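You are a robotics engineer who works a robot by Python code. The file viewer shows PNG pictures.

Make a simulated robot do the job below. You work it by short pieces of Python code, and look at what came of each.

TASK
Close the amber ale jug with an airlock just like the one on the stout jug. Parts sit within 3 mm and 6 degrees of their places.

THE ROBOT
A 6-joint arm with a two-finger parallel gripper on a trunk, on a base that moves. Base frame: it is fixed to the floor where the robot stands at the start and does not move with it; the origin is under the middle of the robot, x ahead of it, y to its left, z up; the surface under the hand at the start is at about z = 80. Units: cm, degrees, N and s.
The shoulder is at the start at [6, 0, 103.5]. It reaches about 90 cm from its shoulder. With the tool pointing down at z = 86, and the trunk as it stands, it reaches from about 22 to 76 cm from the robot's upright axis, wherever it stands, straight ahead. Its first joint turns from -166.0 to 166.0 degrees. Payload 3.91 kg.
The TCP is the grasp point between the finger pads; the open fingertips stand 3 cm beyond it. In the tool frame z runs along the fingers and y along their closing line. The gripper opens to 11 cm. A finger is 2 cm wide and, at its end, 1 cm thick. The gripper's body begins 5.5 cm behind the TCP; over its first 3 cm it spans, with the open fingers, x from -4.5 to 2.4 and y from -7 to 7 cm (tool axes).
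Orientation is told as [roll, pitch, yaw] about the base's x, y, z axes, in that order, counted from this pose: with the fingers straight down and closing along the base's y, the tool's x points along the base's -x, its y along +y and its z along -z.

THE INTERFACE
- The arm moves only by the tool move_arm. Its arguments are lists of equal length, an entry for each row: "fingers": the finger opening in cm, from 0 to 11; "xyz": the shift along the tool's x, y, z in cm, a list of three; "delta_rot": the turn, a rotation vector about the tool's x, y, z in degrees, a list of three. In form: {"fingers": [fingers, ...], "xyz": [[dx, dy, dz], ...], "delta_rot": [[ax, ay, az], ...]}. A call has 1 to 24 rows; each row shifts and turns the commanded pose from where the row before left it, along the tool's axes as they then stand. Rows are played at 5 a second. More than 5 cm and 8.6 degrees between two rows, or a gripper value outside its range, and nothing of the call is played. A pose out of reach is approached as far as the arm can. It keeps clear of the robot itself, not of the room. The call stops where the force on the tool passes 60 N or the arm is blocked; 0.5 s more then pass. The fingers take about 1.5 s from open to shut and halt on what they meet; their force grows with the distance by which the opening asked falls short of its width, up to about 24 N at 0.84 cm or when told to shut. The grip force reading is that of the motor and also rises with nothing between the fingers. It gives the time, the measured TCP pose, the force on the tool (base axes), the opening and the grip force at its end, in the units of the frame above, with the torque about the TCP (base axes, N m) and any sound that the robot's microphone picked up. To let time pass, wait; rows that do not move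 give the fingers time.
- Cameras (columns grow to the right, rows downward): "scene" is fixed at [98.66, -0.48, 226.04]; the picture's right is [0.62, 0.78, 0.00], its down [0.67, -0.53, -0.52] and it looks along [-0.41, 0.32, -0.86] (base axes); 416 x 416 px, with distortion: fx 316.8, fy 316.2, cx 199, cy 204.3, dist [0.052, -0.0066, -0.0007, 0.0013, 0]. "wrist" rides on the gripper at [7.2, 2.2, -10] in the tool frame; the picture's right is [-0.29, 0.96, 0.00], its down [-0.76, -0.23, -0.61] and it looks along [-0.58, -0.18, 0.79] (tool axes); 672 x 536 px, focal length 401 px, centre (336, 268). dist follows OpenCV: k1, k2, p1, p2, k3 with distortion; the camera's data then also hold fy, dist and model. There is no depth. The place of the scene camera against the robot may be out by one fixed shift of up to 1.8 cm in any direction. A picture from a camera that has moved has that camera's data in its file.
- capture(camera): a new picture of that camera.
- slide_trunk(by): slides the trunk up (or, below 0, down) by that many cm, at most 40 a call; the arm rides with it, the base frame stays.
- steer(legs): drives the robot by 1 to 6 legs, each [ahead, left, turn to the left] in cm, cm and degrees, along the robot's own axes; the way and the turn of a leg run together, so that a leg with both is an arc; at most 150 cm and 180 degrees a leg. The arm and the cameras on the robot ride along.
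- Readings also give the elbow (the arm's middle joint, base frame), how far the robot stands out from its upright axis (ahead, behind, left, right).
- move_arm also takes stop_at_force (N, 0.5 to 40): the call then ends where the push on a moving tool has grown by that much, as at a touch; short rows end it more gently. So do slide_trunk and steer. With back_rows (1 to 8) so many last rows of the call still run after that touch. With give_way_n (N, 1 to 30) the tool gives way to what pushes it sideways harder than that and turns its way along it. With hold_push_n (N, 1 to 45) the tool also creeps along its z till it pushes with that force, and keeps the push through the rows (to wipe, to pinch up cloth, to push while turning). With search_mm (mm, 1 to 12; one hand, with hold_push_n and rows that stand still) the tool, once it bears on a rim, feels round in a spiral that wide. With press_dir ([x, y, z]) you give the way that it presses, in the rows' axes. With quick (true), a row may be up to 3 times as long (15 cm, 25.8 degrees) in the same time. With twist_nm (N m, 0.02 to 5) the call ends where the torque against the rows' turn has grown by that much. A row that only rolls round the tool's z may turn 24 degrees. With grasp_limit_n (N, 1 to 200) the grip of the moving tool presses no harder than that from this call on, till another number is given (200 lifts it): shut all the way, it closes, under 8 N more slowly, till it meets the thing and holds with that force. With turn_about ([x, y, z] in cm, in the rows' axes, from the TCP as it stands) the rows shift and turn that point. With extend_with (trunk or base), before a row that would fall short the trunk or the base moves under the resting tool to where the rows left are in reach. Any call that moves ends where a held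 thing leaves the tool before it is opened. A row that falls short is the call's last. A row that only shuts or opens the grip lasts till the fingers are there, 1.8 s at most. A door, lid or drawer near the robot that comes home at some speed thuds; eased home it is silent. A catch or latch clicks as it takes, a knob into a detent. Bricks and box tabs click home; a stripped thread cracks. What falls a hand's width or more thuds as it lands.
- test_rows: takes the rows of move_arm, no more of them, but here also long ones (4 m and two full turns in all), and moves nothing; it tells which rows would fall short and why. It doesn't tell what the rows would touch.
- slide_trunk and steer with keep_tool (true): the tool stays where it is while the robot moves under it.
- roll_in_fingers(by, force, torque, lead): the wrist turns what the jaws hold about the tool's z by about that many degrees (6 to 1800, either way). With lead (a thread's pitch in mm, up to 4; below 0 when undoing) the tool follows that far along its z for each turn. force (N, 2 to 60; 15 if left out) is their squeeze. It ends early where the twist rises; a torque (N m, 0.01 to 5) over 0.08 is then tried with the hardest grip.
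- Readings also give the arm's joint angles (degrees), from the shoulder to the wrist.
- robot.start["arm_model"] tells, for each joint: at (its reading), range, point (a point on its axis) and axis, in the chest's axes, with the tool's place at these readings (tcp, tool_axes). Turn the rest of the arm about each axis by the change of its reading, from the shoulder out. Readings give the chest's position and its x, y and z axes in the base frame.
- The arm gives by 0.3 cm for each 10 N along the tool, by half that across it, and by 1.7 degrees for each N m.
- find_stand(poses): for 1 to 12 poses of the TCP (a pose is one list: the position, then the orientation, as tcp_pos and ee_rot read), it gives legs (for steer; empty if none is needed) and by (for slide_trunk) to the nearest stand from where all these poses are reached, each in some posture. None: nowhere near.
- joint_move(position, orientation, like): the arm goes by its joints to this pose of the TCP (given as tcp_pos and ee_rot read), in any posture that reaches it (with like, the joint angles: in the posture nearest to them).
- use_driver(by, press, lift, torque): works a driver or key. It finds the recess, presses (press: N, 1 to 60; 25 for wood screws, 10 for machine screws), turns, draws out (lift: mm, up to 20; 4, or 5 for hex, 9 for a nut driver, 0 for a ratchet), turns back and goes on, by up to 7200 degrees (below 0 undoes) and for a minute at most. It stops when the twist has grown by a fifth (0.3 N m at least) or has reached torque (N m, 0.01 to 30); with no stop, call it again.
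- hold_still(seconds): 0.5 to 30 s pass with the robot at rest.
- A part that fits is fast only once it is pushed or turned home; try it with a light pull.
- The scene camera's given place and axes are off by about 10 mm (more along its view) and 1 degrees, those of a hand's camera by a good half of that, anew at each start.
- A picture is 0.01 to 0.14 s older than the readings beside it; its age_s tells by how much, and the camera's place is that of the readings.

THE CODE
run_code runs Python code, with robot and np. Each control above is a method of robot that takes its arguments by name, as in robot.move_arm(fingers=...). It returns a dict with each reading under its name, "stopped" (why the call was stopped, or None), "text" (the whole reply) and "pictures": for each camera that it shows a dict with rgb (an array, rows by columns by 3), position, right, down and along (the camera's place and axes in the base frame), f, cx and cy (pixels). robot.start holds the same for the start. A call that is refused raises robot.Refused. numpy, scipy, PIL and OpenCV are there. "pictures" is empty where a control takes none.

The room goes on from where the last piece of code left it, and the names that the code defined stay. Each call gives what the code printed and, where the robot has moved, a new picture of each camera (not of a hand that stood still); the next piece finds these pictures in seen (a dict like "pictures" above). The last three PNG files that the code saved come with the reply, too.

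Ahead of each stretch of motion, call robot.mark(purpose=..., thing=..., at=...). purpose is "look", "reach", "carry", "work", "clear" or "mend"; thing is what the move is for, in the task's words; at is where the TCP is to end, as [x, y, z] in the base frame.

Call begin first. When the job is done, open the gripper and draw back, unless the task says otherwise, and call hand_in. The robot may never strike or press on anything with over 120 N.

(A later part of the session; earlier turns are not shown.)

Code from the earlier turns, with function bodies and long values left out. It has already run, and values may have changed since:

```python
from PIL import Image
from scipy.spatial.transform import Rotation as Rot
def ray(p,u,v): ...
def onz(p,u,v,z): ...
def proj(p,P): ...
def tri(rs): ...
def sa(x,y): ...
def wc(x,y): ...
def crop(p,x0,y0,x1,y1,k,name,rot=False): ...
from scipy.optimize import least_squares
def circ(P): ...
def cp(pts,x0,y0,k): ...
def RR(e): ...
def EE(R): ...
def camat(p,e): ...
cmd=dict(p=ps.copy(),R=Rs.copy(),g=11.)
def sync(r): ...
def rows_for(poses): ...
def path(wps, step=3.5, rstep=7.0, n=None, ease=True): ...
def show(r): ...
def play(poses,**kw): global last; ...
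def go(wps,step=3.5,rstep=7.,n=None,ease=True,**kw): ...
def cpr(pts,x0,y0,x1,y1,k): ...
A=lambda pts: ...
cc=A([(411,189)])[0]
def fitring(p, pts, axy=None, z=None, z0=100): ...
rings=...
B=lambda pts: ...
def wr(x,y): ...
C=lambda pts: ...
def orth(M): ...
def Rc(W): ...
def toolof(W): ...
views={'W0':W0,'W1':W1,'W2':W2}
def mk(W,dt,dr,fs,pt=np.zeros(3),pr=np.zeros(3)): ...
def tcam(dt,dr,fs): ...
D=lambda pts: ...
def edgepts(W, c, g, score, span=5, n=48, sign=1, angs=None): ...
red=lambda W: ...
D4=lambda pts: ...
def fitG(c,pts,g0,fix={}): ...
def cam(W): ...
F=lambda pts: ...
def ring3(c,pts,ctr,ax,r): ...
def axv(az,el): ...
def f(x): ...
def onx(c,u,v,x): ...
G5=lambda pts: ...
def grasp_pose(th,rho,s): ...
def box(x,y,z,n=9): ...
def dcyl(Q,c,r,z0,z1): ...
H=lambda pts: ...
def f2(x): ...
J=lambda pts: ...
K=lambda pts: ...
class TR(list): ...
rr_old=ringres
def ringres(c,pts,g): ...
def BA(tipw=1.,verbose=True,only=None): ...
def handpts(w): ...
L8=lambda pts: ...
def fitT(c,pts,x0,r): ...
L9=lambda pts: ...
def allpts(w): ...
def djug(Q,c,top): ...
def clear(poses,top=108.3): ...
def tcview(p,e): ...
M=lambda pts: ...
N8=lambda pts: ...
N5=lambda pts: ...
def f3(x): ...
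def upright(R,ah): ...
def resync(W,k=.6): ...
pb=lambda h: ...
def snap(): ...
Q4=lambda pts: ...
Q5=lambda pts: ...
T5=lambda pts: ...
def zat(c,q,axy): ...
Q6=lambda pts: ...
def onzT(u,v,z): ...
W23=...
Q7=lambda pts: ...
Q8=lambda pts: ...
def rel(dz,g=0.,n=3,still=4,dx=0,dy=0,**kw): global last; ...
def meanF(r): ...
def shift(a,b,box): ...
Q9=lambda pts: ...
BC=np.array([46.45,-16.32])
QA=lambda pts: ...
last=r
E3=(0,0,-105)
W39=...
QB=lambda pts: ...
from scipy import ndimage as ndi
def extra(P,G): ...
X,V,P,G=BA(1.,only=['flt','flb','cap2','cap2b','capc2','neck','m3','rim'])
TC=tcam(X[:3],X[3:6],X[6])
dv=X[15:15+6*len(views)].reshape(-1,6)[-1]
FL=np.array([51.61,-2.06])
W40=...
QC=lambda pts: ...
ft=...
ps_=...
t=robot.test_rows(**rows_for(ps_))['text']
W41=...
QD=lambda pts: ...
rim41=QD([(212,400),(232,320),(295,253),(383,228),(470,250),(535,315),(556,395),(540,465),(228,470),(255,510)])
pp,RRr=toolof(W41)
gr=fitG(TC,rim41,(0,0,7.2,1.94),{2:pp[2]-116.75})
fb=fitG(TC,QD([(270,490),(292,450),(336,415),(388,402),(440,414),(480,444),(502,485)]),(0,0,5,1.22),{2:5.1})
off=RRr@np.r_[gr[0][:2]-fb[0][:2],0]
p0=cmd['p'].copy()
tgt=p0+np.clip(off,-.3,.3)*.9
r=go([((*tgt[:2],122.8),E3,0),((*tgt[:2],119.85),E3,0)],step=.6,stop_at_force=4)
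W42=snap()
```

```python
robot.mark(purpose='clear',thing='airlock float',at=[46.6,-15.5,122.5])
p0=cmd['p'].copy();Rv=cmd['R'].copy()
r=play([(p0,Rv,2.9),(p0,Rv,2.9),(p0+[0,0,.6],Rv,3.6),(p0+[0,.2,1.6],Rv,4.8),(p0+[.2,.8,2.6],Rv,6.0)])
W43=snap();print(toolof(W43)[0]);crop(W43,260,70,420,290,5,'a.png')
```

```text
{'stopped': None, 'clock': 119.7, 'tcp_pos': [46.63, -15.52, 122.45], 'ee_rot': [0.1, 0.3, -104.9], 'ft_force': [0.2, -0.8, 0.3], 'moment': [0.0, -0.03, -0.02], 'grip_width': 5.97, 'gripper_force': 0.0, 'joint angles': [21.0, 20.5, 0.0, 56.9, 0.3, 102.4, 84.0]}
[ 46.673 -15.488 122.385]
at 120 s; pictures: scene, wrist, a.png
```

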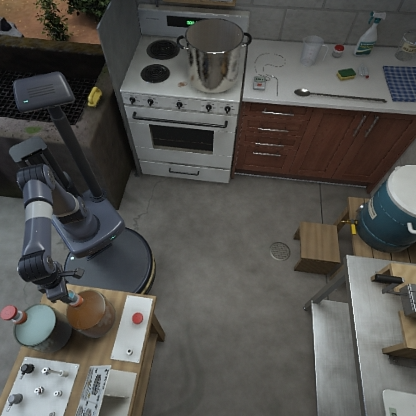

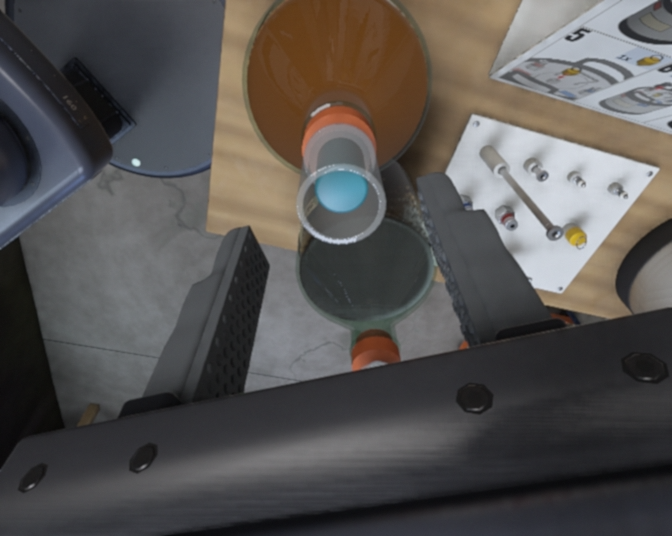

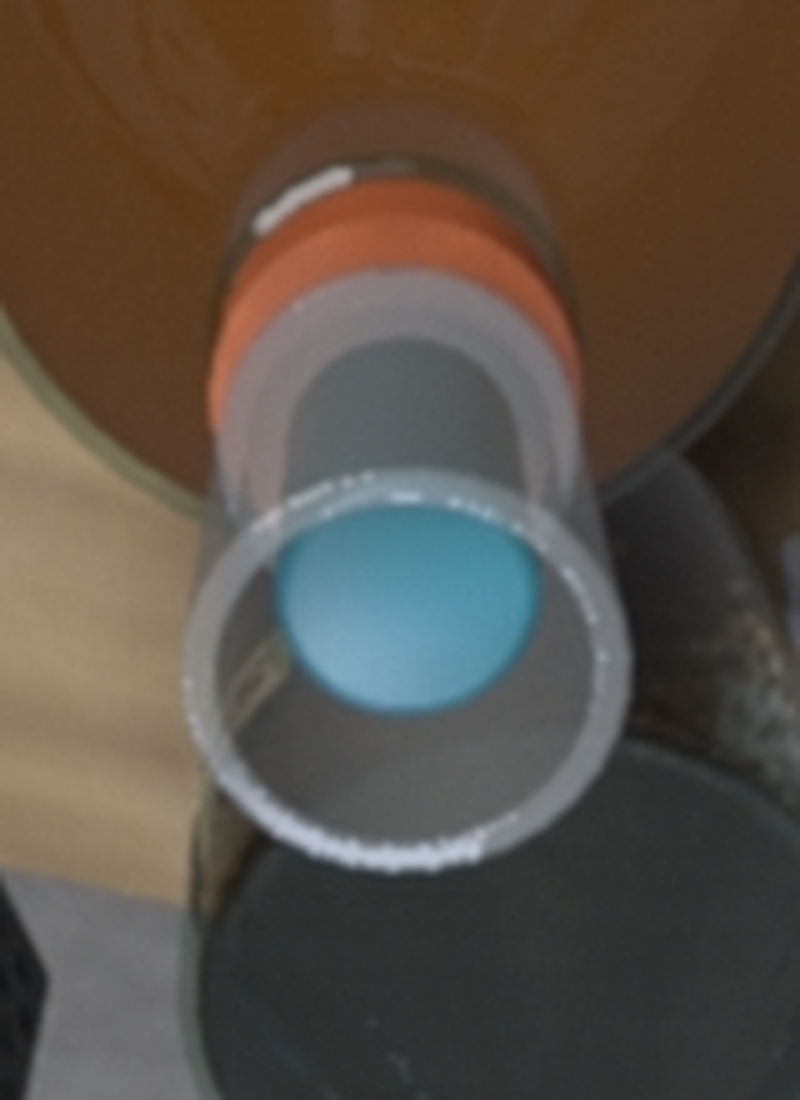

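```python
QE=lambda pts:cp(pts,260,70,5)
rim43=QE([(184,680),(205,590),(270,515),(340,478),(410,467),(490,482),(560,525),(615,595),(634,675),(615,755),(555,825),(480,858),(405,870),(325,855),(255,815),(203,752)])
c43=cam(W43)
gr43=fitG(c43,rim43,(*BC,116.75,1.94),{3:1.95});print('rim',gr43,fitG(c43,rim43,(*BC,116.75,1.94),{2:116.75}))
print('float top',fitG(c43,QE([(274,595),(290,650),(340,700),(405,716),(470,700),(522,650),(543,590)]),(*BC,115.5,1.22),{3:1.22}))
print('float bot',fitG(c43,QE([(293,415),(315,375),(355,346),(402,336),(450,346),(490,375),(515,420)]),(*BC,111.5,1.22),{0:gr43[0][0],1:gr43[0][1],3:1.22}))
print('cyl bot',fitG(c43,QE([(222,400),(250,340),(320,285),(400,266),(480,285),(545,340),(575,400)]),(*BC,111.2,1.94),{0:gr43[0][0],1:gr43[0][1],3:1.95}))
c23=cam(W23);QF=lambda pts:cp(pts,40,250,6)
sc=tri([ray(V['W1'],*cc),ray(c23,*QF([(319,836)])[0])]);print('model cap centre',sc);sx={0:sc[0][0],1:sc[0][1]}
print('model float bot',fitG(c23,QF([(440,390),(475,368),(520,360),(570,370),(620,400),(648,450)]),(39.4,-34,111.5,1.22),{**sx,3:1.22}),fitG(V['W1'],A(rings['floatbot']),(39.4,-34,111.5,1.22),{**sx,3:1.22}))
print('model cyl bot',fitG(c23,QF([(372,380),(410,325),(470,297),(540,293),(620,312),(690,365),(725,430)]),(39.4,-34,111.2,1.95),{**sx,3:1.95}))
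print('model bung top',fitG(c23,QF([(408,295),(435,245),(490,212),(560,207),(640,228),(700,262)]),(39.4,-34,110,2.1),{**sx,3:2.1}))
resync(W43,.5)
CP=np.array([57.8,-2.83])
ps_=path([((51,-8,121.5),E3,6),((56.5,-3.3,110),E3,6),((*CP,95),E3,6),((*CP,88.5),E3,6)],step=3.6)
clear(ps_,116.8);t=robot.test_rows(**rows_for(ps_))['text'];print(len(ps_),t)
if 'every row' in t:
    robot.mark(purpose='reach',thing='airlock cap',at=[57.8,-2.83,84.05])
    r=play(ps_);W44=snap();resync(W44,.6);crop(W44,240,100,440,290,5,'a.png')
```

```text
rim (array([ 46.363, -16.378, 116.674,   1.95 ]), np.float64(0.4122521015741167)) (array([ 46.383, -16.343, 116.75 ,   1.941]), np.float64(0.41225210156600733))
float top (array([ 46.508, -16.153, 115.501,   1.22 ]), np.float64(0.2518832436109947))
float bot (array([ 46.363, -16.378, 111.162,   1.22 ]), np.float64(0.40731744253298885))
cyl bot (array([ 46.363, -16.378, 111.194,   1.95 ]), np.float64(0.4710135066274239))
model cap centre (array([ 39.358, -33.94 , 117.005]), [np.float64(0.07498381383274728), np.float64(0.07498381383275675)])
model float bot (array([ 39.358, -33.94 , 111.425,   1.22 ]), np.float64(0.36156085625553575)) (array([ 39.358, -33.94 , 111.631,   1.22 ]), np.float64(0.19694692658786378))
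model cyl bot (array([ 39.358, -33.94 , 111.071,   1.95 ]), np.float64(0.6437283200135794))
model bung top (array([ 39.358, -33.94 , 109.793,   2.1  ]), np.float64(0.5771883355248573))
offset [-0.028 -0.103 -0.065] [ 0.162 -0.107  0.102]
min clear amber,stout,card,body,mat [ 3.4 18.9 11.9  4.9  5.2] [ 0  0 10 14 14]
15 every row is in reach
{'stopped': None, 'clock': 123.8, 'tcp_pos': [58.04, -2.81, 88.58], 'ee_rot': [0.1, 0.1, -104.9], 'ft_force': [0.0, 0.2, 0.1], 'moment': [-0.02, 0.01, -0.02], 'grip_width': 5.97, 'gripper_force': 0.1, 'joint angles': [3.2, 48.6, 0.0, 74.1, 0.2, 57.2, 101.7]}
offset [ 0.29   0.062 -0.032] [0.127 0.171 0.153]
at 124 s; pictures: scene, wrist, a.png
```

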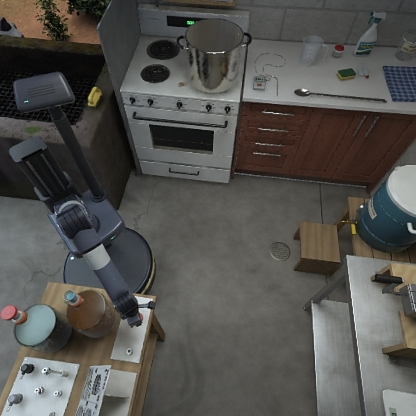

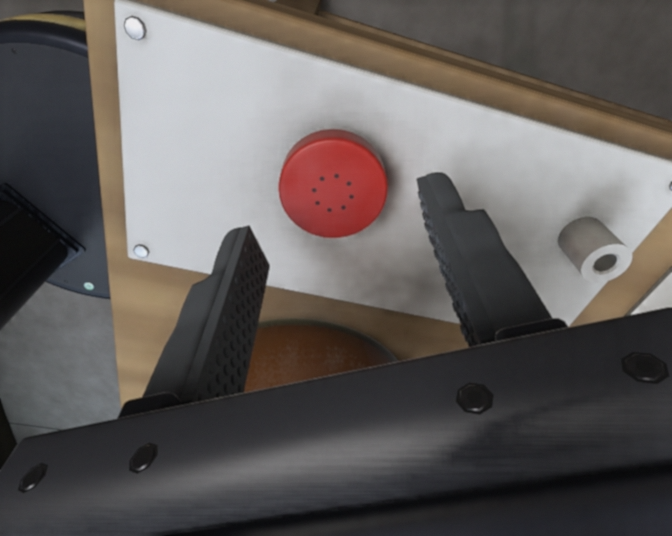

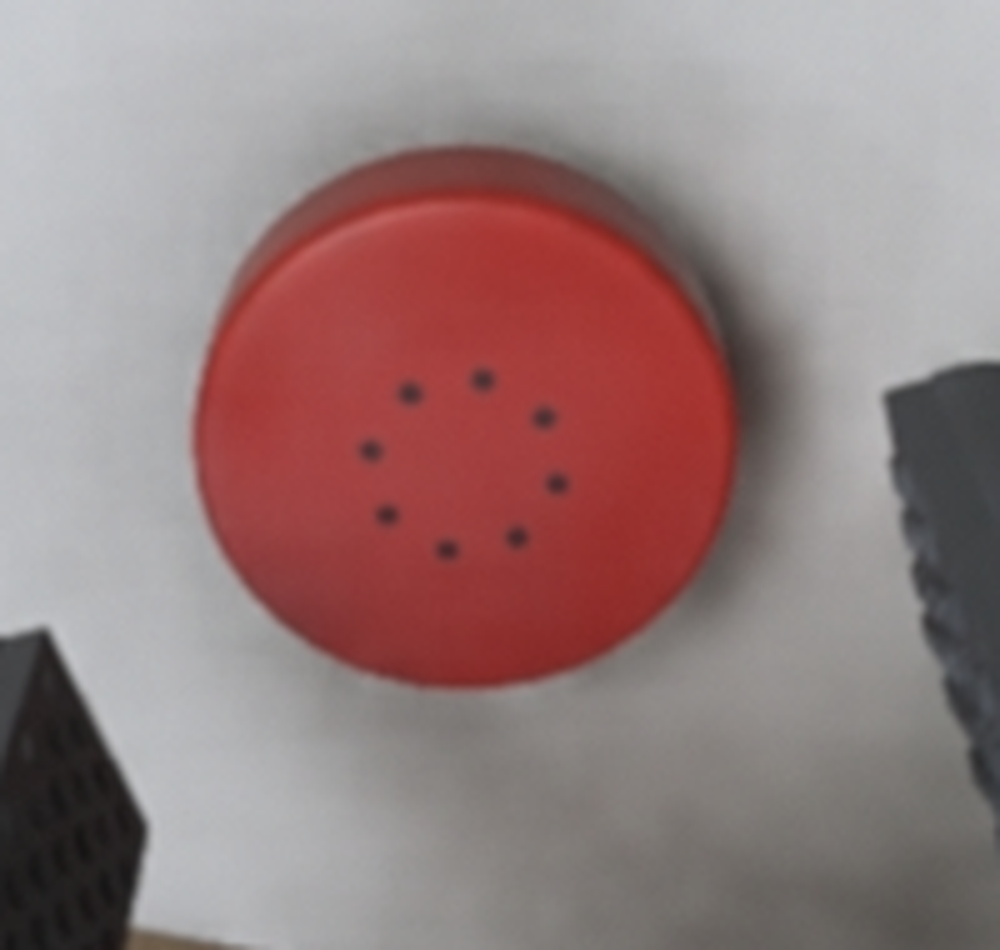

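```python
def dots(W,box):
    x0,y0,x1,y1=box;sub=W['rgb'][y0:y1,x0:x1,0].astype(float)
    dk=ndi.gaussian_filter(sub,3)-ndi.gaussian_filter(sub,.8);lab,nn=ndi.label(dk>dk.max()*.45)
    return np.array(ndi.center_of_mass(dk,lab,range(1,nn+1)))[:,::-1]+[x0,y0]
d44=dots(W44,(305,168,362,218));print(len(d44))
c44=cam(W44);pts=np.array([onz(c44,*q,82.93) for q in d44]);print(circ(pts))
print(fitG(c44,QB([(194,435),(225,325),(290,245),(380,200),(465,188),(560,205),(650,255),(715,335),(740,440),(715,545),(650,628),(560,677),(465,690),(375,673),(285,620),(220,540)]),(*CP,82.9,2.27),{2:82.85}))
CP=circ(pts)[0]
pp,RRr=toolof(W44);cmd['p']=pp*.6+.4*np.array(last['tcp_pos']);cmd['R']=orth(RRr+RR(last['ee_rot']))
r=go([((*CP,86.5),E3,5.8),((*CP,84.05),E3,5.6)],step=1.3,stop_at_force=6)
if not r['stopped']:
    r=play([(cmd['p'],cmd['R'],0.)])
    W45=snap();print(toolof(W45)[0],EE(toolof(W45)[1]));crop(W45,230,140,450,340,5,'a.png')
```

```text
8
(array([57.8 , -2.85]), np.float64(0.8027294887844642), np.float64(0.0018597971470398083))
(array([57.846, -2.835, 82.85 ,  2.301]), np.float64(0.30314580777541195))
{'stopped': None, 'clock': 126.0, 'tcp_pos': [57.66, -2.79, 84.1], 'ee_rot': [0.0, -0.3, -104.9], 'ft_force': [-0.1, -0.1, -0.2], 'moment': [-0.03, 0.0, 0.01], 'grip_width': 5.63, 'gripper_force': 0.1, 'joint angles': [3.1, 52.7, 0.0, 75.8, -0.2, 51.5, 101.9]}
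{'stopped': None, 'clock': 127.0, 'tcp_pos': [57.67, -2.7, 84.0], 'ee_rot': [0.2, -0.2, -104.9], 'ft_force': [3.4, -0.7, -0.4], 'moment': [-0.01, -0.04, -0.03], 'grip_width': 4.54, 'gripper_force': 24.0, 'joint angles': [3.0, 52.7, 0.0, 75.8, -0.3, 51.4, 101.9]}
['mean force: [1.98, 0.16, 0.07]']
[57.705 -2.915 84.001] [   0.177   -0.303 -104.768]
at 127 s; pictures: scene, wrist, a.png
```

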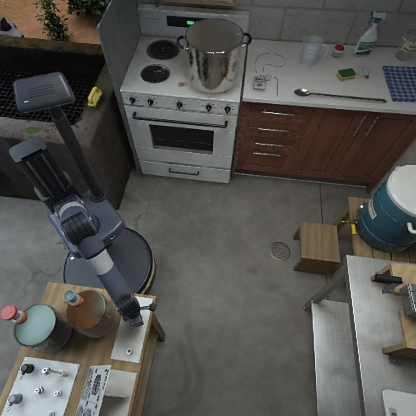

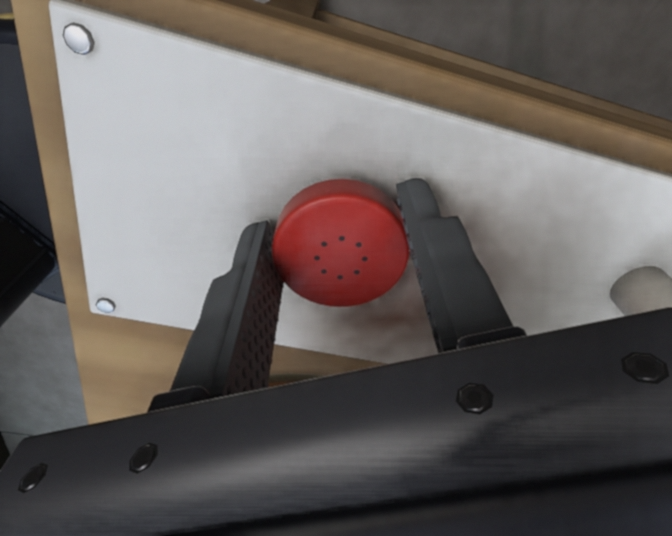

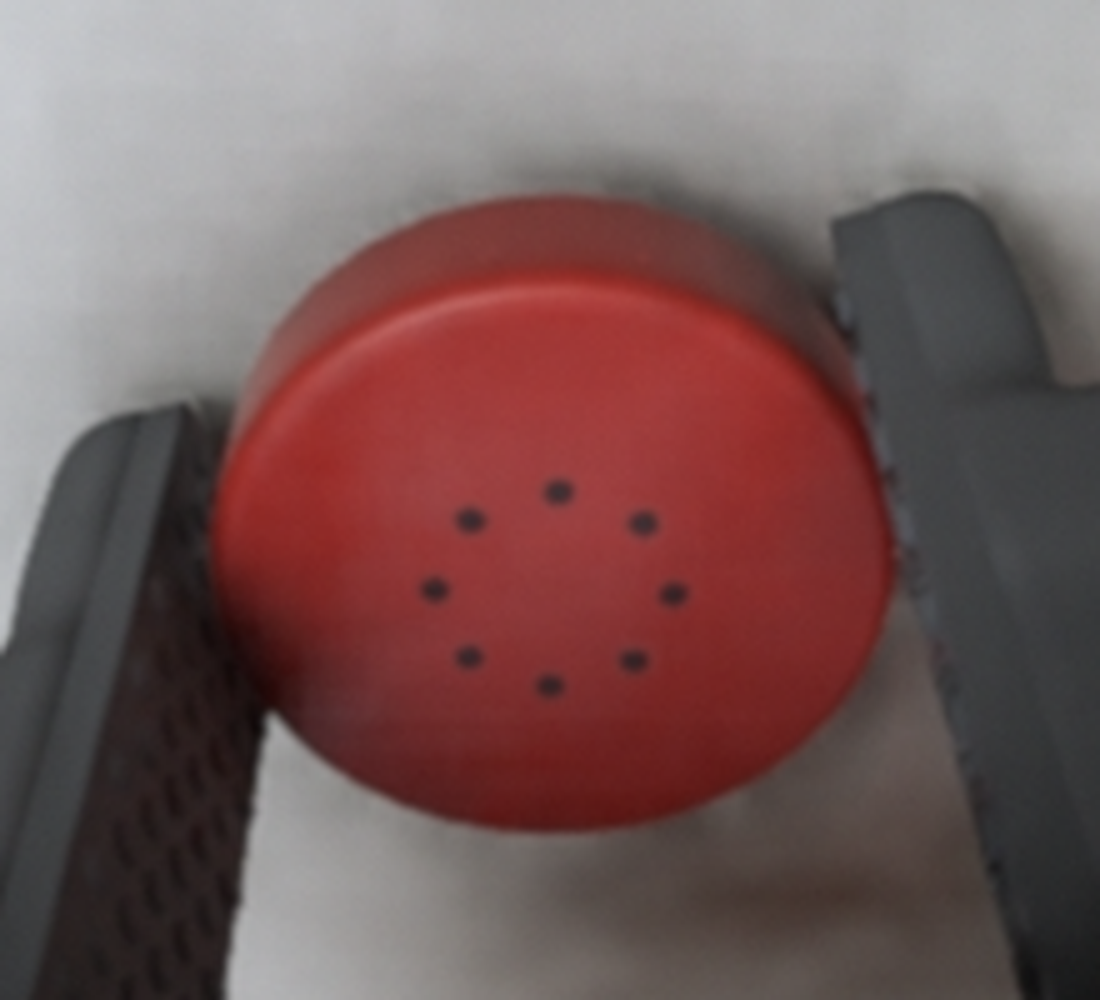

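```python
def capfit(W):
    d=dots(W,(305,230,375,285));
    s=least_squares(lambda x:rr_old(TC,d,np.r_[x,0.803]),[0,0,1.1]);return len(d),s.x,np.std(s.fun),d
print(capfit(W45)[:3])
robot.mark(purpose='carry',thing='airlock cap',at=[46.4,-16.3,118.2])
p0=cmd['p'].copy();R0_=cmd['R'].copy()
head=[(p0+[.08,0,h],R0_,0.) for h in(.4,1.3,2.8)]
cmd['p']=head[-1][0]
tail=path([((57.6,-3,100),E3,0),((54,-6.5,116),E3,0),((48.8,-13,123.3),E3,0),((46.45,-16.25,122.5),E3,0)],step=2.8,ease=False)
cmd['p']=p0;ps_=head+tail
clear(ps_,116.8);t=robot.test_rows(**rows_for(ps_))['text'];print(len(ps_),t)
if 'every row' in t:
    r=play(ps_);W46=snap();resync(W46,.6);crop(W46,240,70,440,320,5,'a.png');print(capfit(W46)[:3])
```

```text
(8, array([-0.471, -0.049,  1.109]), np.float64(0.0949826149949641))
min clear amber,stout,card,body,mat [ 3.3 16.  11.8  2.8  1.2] [19 19  6  0  0]
20 every row is in reach
{'stopped': None, 'clock': 132.1, 'tcp_pos': [46.14, -16.11, 122.47], 'ee_rot': [0.1, -0.2, -104.9], 'ft_force': [-0.5, -0.1, 0.4], 'moment': [0.03, 0.02, 0.02], 'grip_width': 4.54, 'gripper_force': 23.7, 'joint angles': [21.8, 20.1, 0.0, 57.5, -0.2, 102.2, 83.0]}
offset [-0.186  0.156 -0.1  ] [-0.157  0.03   0.236]
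(8, array([-0.482, -0.055,  1.128]), np.float64(0.08604053886569206))
at 132 s; pictures: scene, wrist, a.png
```

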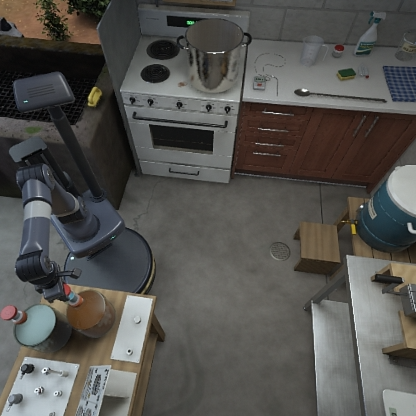

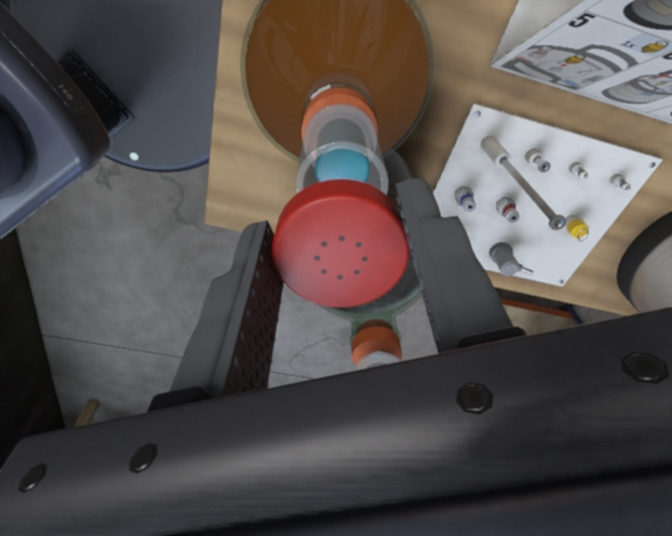

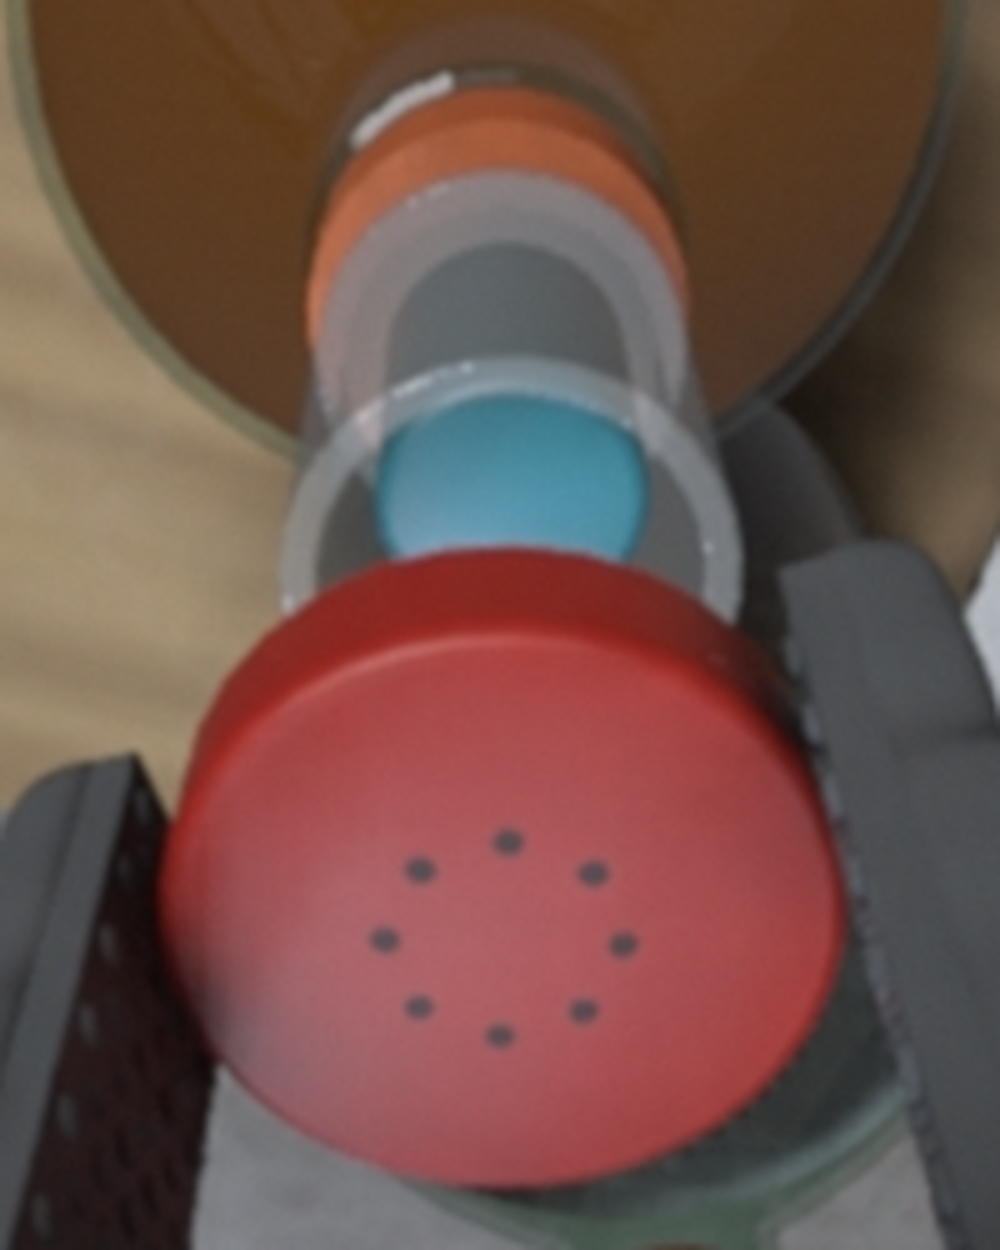

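```python
QG=lambda pts:cp(pts,240,70,5)
rim46=QG([(283,605),(281,560),(300,485),(350,418),(430,368),(512,356),(600,373),(680,428),(730,505),(745,570),(740,610)])
pp,RRr=toolof(W46)
g_a=fitG(TC,rim46,(0,0,5.7,1.94),{3:1.95});g_b=fitG(TC,rim46,(0,0,5.7,1.94),{2:pp[2]-116.72});print(g_a,g_b)
capT=capfit(W46)[1];print(fitG(TC,QG([(215,700),(270,630),(350,580),(430,554),(505,546),(590,556),(670,585),(740,630)]),(-.5,0,2.3,2.3),{3:2.3}))
rimT=(g_a[0]+g_b[0])[:3]/2
rimW=pp+RRr@rimT;print('rim world',rimW)
tg=rimW-RR(E3)@np.array([capT[0],capT[1],2.33]);print('tcp with skirt at the rim',tg)
cmd['p']=pp.copy();cmd['R']=orth(RRr+RR(last['ee_rot']))
r=go([(tg+[0,0,1.8],E3,0),(tg+[0,0,.5],E3,0)],step=.8)
W47=snap();print(toolof(W47)[0],EE(toolof(W47)[1]));crop(W47,240,90,440,240,6,'a.png')
```

```text
(array([-0.064,  0.205,  5.673,  1.95 ]), np.float64(0.37837191082797056)) (array([-0.067,  0.204,  5.68 ,  1.951]), np.float64(0.3783719103908537))
(array([-0.371, -0.011,  2.123,  2.3  ]), np.float64(0.17781885641211853))
rim world [ 46.441 -16.225 116.723]
tcp with skirt at the rim [ 46.619 -15.774 119.053]
{'stopped': None, 'clock': 133.4, 'tcp_pos': [46.61, -15.64, 119.68], 'ee_rot': [0.1, 0.2, -105.3], 'ft_force': [-1.2, 0.6, -0.4], 'moment': [0.02, -0.03, 0.0], 'grip_width': 4.54, 'gripper_force': 24.5, 'joint angles': [21.5, 20.2, 0.0, 62.1, 0.3, 97.5, 83.8]}
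[ 46.463 -15.85  119.719] [   0.081    0.147 -105.271]
at 133 s; pictures: scene, wrist, a.png
```

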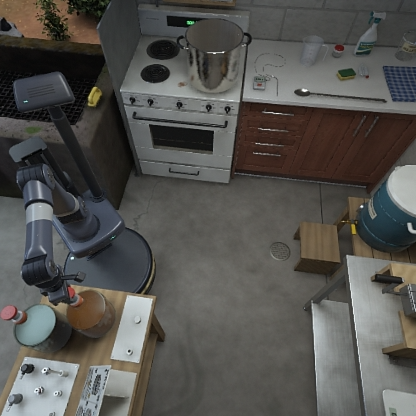

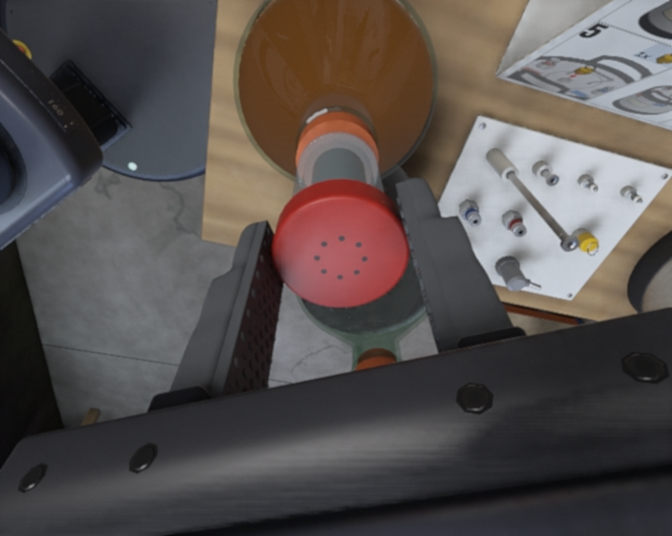

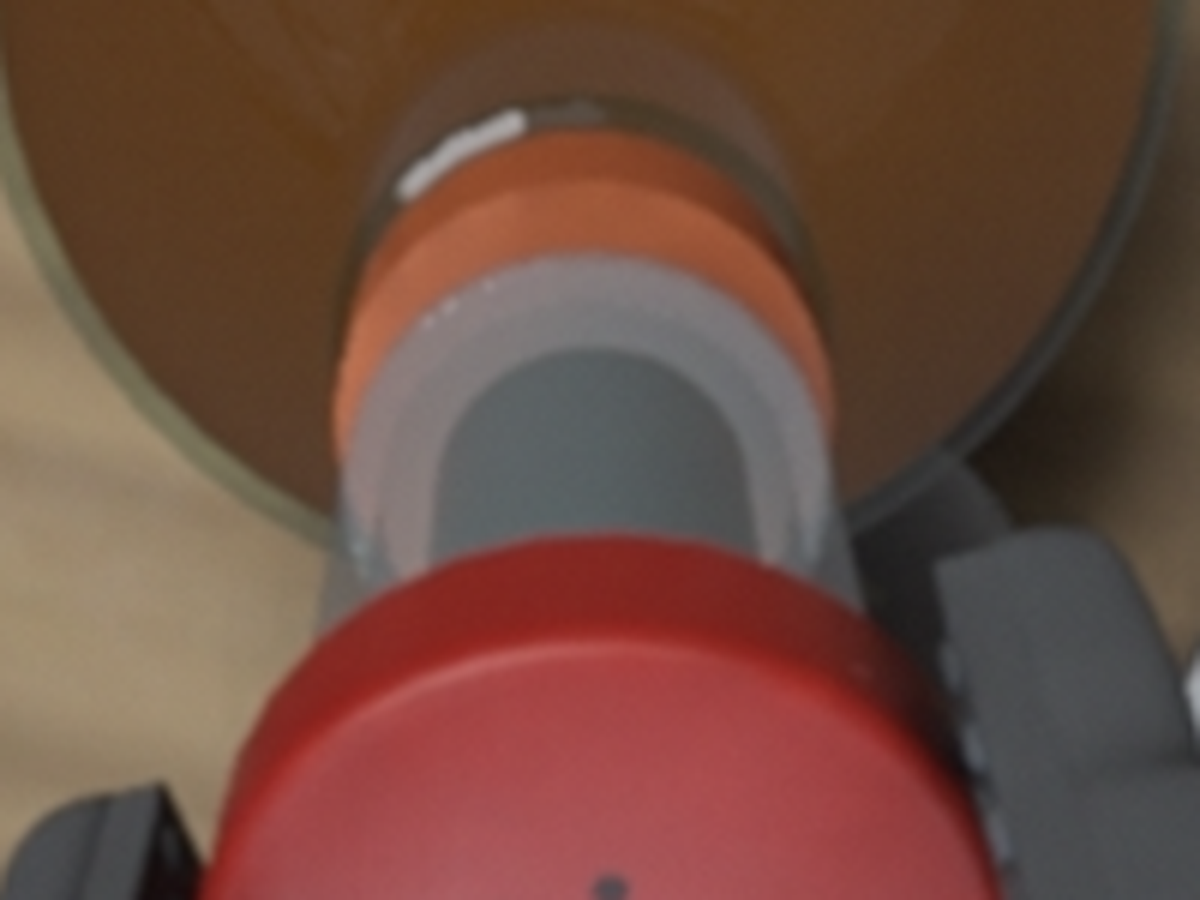

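```python
QH=lambda pts:cp(pts,240,90,6)
cb46=QG([(318,330),(340,260),(410,196),(500,169),(590,190),(660,250),(688,330)])
cb47=QH([(345,470),(370,380),(430,310),(510,265),(585,252),(660,265),(740,310),(800,380),(828,460)])
bt46=QG([(306,305),(325,220),(395,150),(495,117),(590,143),(660,210),(690,300)])
bt47=QH([(333,420),(355,330),(420,245),(500,195),(582,178),(665,195),(745,243),(808,325),(833,410)])
p47,R47=toolof(W47);z47=(p47[2]+last['tcp_pos'][2])/2
for a6,a7,zz,rr_ in((cb46,cb47,111.2,1.95),(bt46,bt47,109.95,2.1)):
    u=fitG(TC,a6,(0,0,122.42-zz,rr_),{2:122.42-zz})[0];v=fitG(TC,a7,(0,0,z47-zz,rr_),{2:z47-zz})[0]
    # rim in tool now: rim46 shifted, with change of tool tilt
    dW=RRr@(rimT-u[:3]);rn=v[:3]+R47.T@dW;print(u,v,'rim now',rn,'minus cap',rn[:2]-capT[:2])
```

```text
[-0.118  0.202 11.22   1.998] [-0.555 -0.123  8.499  1.956] rim now [-0.473 -0.115  2.956] minus cap [ 0.009 -0.059]
[-0.062  0.167 12.47   2.146] [-0.54  -0.131  9.749  2.115] rim now [-0.507 -0.086  2.956] minus cap [-0.025 -0.031]
at 133 s; pictures: none, as the robot has not moved
```

```python
dy=-.04;D_=z47-118.35;print(D_)
n=8
r=robot.move_arm(fingers=[0]*n,xyz=[[0,dy,D_/n]]+[[0,0,D_/n]]*(n-1),delta_rot=[[0,0,0]]*n,stop_at_force=3);last=r;show(r)
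W48=snap();print(toolof(W48)[0],EE(toolof(W48)[1]),capfit(W48)[:3]);crop(W48,240,90,440,320,5,'a.png')
```

```text
1.3493196280665956
{'stopped': None, 'clock': 135.4, 'tcp_pos': [46.45, -15.87, 118.28], 'ee_rot': [0.1, 0.2, -105.3], 'ft_force': [0.4, 0.3, 0.2], 'moment': [0.03, 0.01, -0.02], 'grip_width': 4.54, 'gripper_force': 24.3, 'joint angles': [21.6, 19.9, 0.0, 64.8, 0.3, 95.0, 83.7]}
[ 46.316 -15.933 118.226] [   0.182    0.14  -105.312] (8, array([-0.486, -0.057,  1.136]), np.float64(0.07198794097911304))
at 135 s; pictures: scene, wrist, a.png
```

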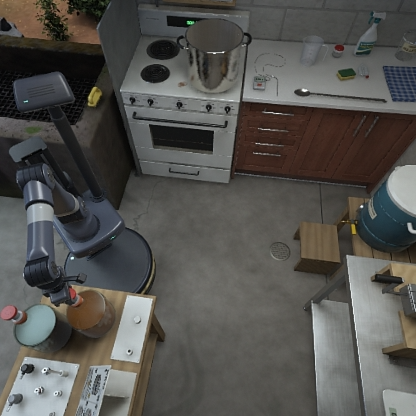

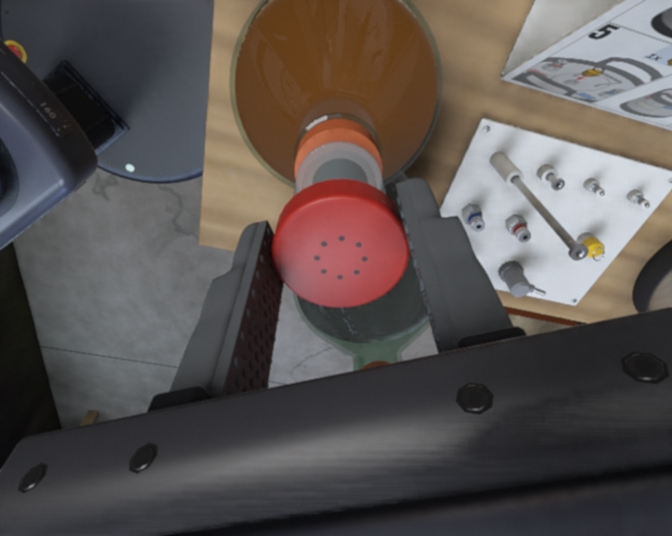

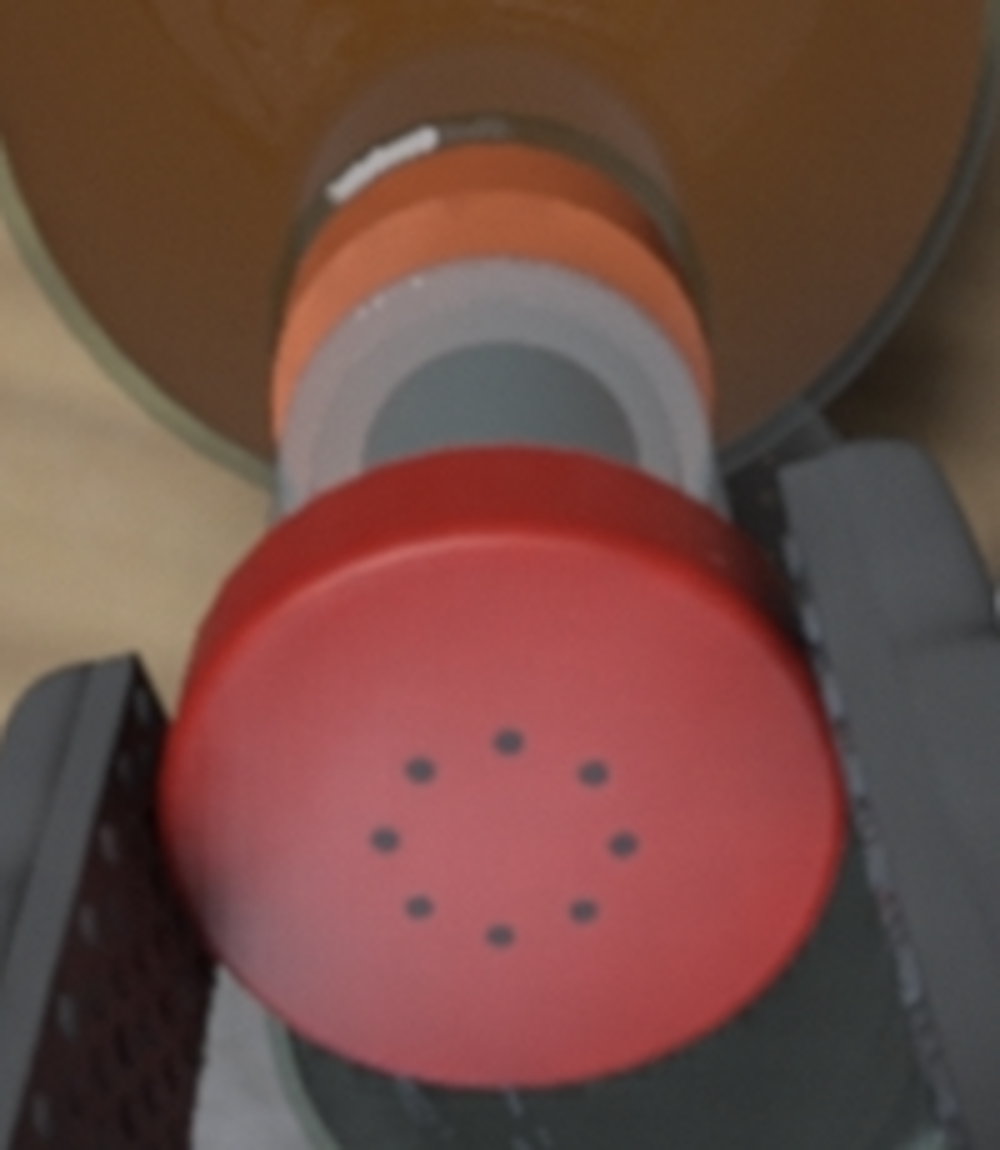

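```python
pp,RRr=toolof(W48);cmd['p']=(pp+np.array(last['tcp_pos']))/2;cmd['R']=orth(RRr+RR(last['ee_rot']))
CC=(cmd['p']+cmd['R']@np.array([-.486,-.03,1.13]))[:2];print(CC)
robot.mark(purpose='work',thing='airlock cap',at=[float(CC[0]),float(CC[1]),119.9])
p0=cmd['p'].copy();Rv=cmd['R'].copy()
ps_=[(p0,Rv,5.6),(p0+[0,0,.7],Rv,5.6),(p0+[0,0,1.7],Rv,5.6),(np.array([*CC,120.7]),Rv,5.6),(np.array([*CC,120.7]),Rv,1.6)]
r=play(ps_)
W49=snap();d=dots(W49,(315,190,358,235));print(len(d));crop(W49,240,90,440,320,5,'a.png');print(toolof(W49)[0])
```

```text
[ 46.229 -16.36 ]
{'stopped': None, 'clock': 137.8, 'tcp_pos': [46.19, -16.34, 120.84], 'ee_rot': [0.1, 0.2, -105.3], 'ft_force': [0.3, 0.0, -0.2], 'moment': [-0.01, 0.02, -0.04], 'grip_width': 1.67, 'gripper_force': 0.1, 'joint angles': [22.2, 20.1, 0.0, 60.3, 0.3, 99.4, 83.2]}
8
[ 46.33  -16.418 120.611]
at 138 s; pictures: scene, wrist, a.png
```

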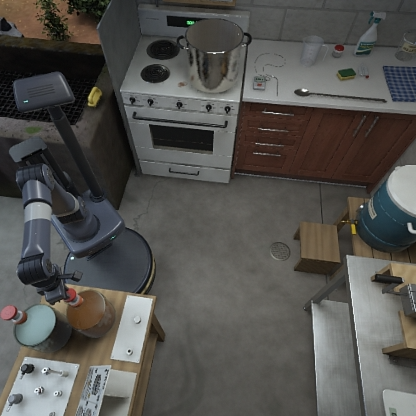

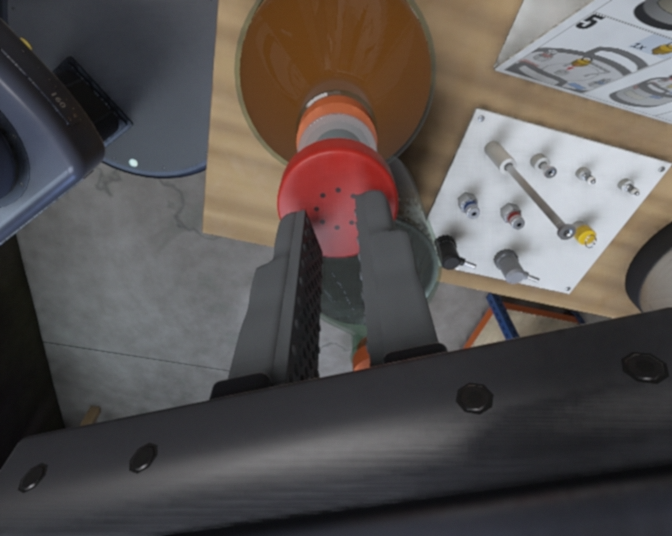

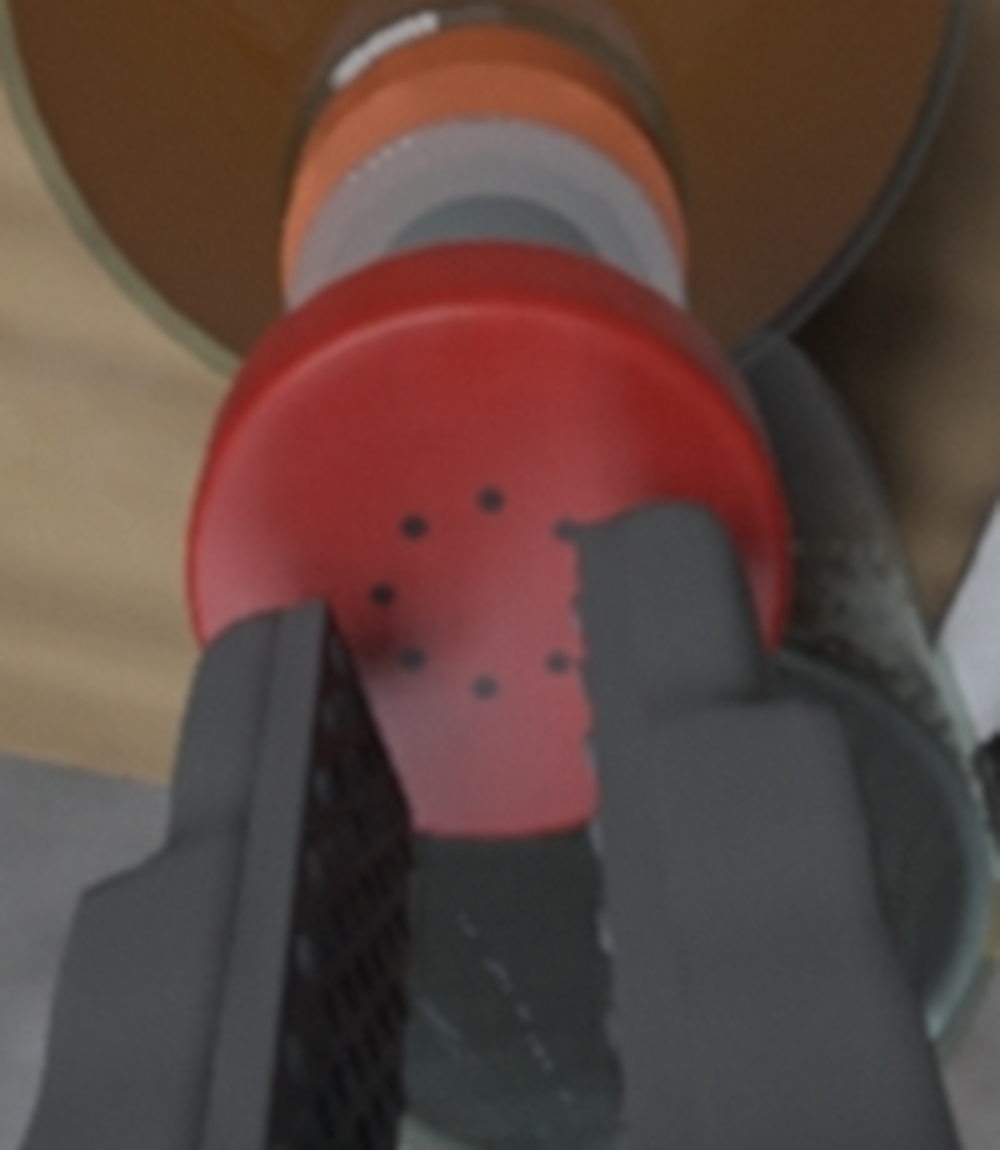

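```python
n=10
r=robot.move_arm(fingers=[1.6]*n,xyz=[[0,0,.2]]*n,delta_rot=[[0,0,0]]*n,stop_at_force=14);last=r;show(r)
W50=snap();print(toolof(W50)[0]);crop(W50,240,90,440,320,5,'a.png')
```

```text
{'stopped': "stopped in row 9: the force on the tool changed by as much as was asked; the commanded pose now lies on the row's line, as far along as the tool got", 'clock': 140.1, 'tcp_pos': [46.34, -16.35, 119.89], 'ee_rot': [0.1, 0.2, -105.3], 'ft_force': [1.3, -0.6, 1.9], 'moment': [-0.06, -0.03, 0.01], 'grip_width': 1.67, 'gripper_force': 0.0, 'joint angles': [22.1, 20.2, 0.0, 61.6, 0.2, 98.0, 83.2]}
['heard: snap', "stopped in row 9: the force on the tool changed by as much as was asked; the commanded pose now lies on the row's line, as far along as the tool got"]
[ 46.392 -16.377 119.933]
at 140 s; pictures: scene, wrist, a.png
```

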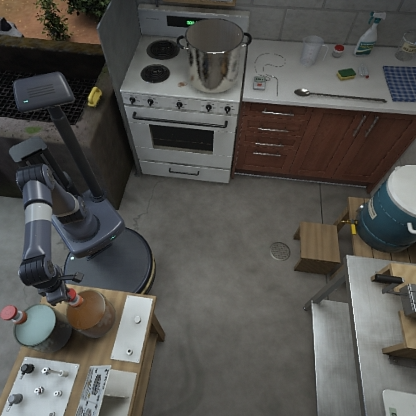

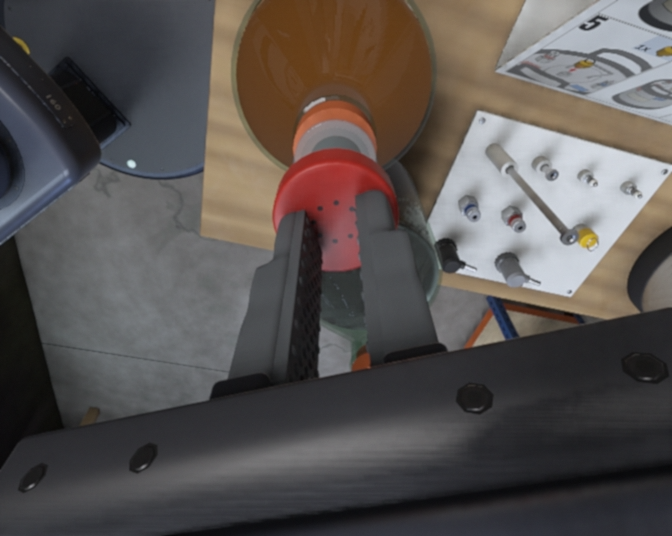

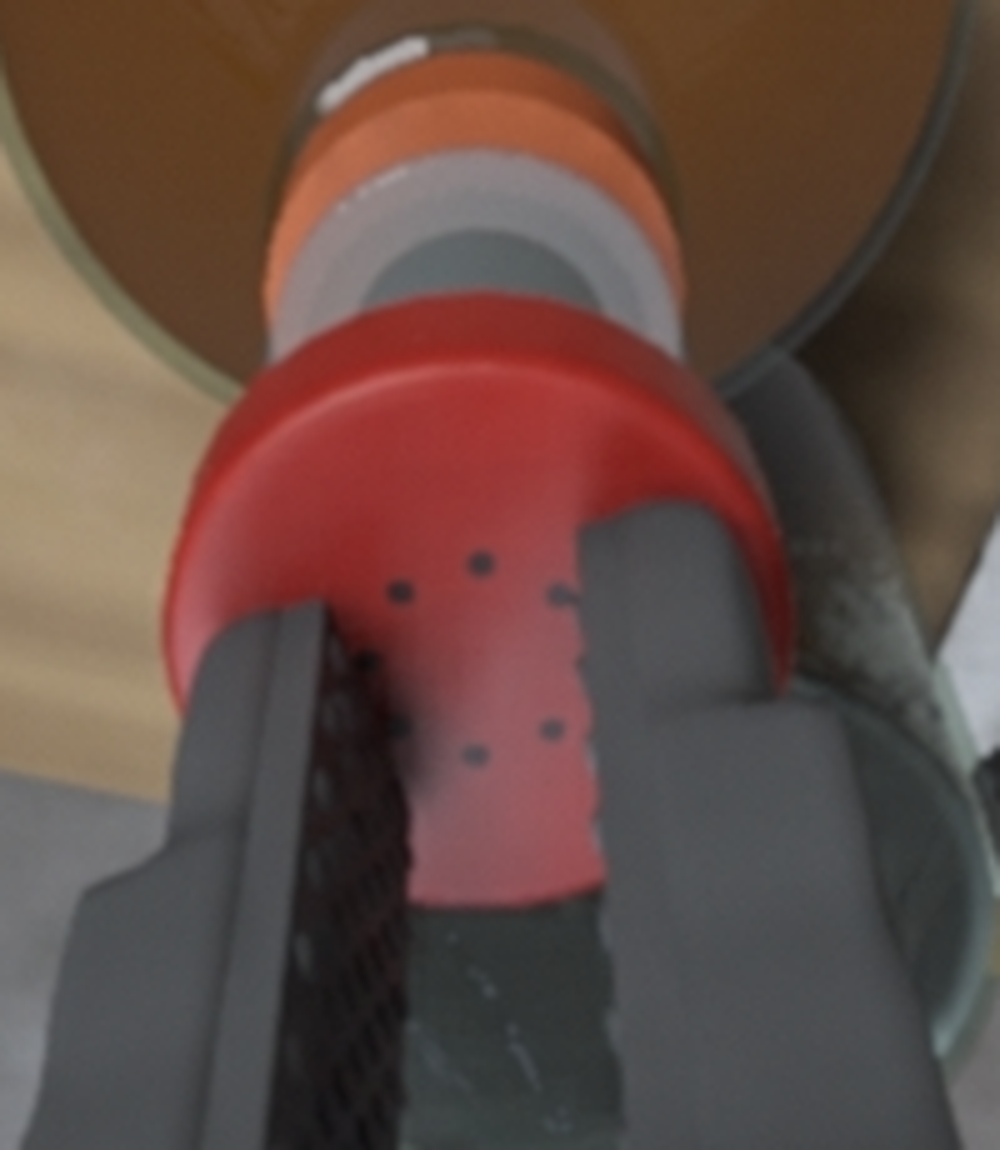

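```python
pp,RRr=toolof(W50);cmd['p']=(pp+np.array(last['tcp_pos']))/2;cmd['R']=orth(RRr+RR(last['ee_rot']))
best=None
for p,e in [((41,-9,125),(0,-28,-65)),((39,-12,124.5),(0,-28,-52)),((38,-13,124),(0,-27,-47))]:
    print(p,e,proj(tcview(p,e),[[46.4,-16.3,117],[46.4,-16.3,107],[39.4,-34,117],[39.4,-34,107]]).round().tolist())
p,e=(39,-12,124.5),(0,-28,-52)
ps_=path([((46.2,-16.2,123),E3,3),(p,e,11)],step=2.5)
clear(ps_[2:],117.1);t=robot.test_rows(**rows_for(ps_))['text'];print(len(ps_),t)
if 'every row' in t:
    robot.mark(purpose='clear',thing='airlock on the amber ale jug',at=list(p))
    r=play(ps_);W51=snap()
    Image.fromarray(W51['rgb']).resize((1344,1072),Image.BICUBIC).rotate(180).save('a.png')
```

```text
(41, -9, 125) (0, -28, -65) [[386.0, 199.0], [358.0, 82.0], [261.0, 316.0], [255.0, 226.0]]
(39, -12, 124.5) (0, -28, -52) [[410.0, 190.0], [376.0, 69.0], [226.0, 309.0], [224.0, 211.0]]
(38, -13, 124) (0, -27, -47) [[426.0, 199.0], [389.0, 78.0], [218.0, 314.0], [218.0, 212.0]]
min clear amber,stout,card,body,mat [ 3.8 15.2 26.7 34.7 40. ] [0 5 0 0 0]
12 every row is in reach
{'stopped': None, 'clock': 143.1, 'tcp_pos': [38.84, -11.93, 124.38], 'ee_rot': [0.2, -28.1, -51.7], 'ft_force': [-0.5, 0.6, -0.6], 'moment': [-0.01, 0.0, 0.04], 'grip_width': 11.01, 'gripper_force': 0.1, 'joint angles': [9.4, -5.5, 0.0, 85.1, -18.7, 79.3, 42.4]}
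at 143 s; pictures: scene, wrist, a.png
```

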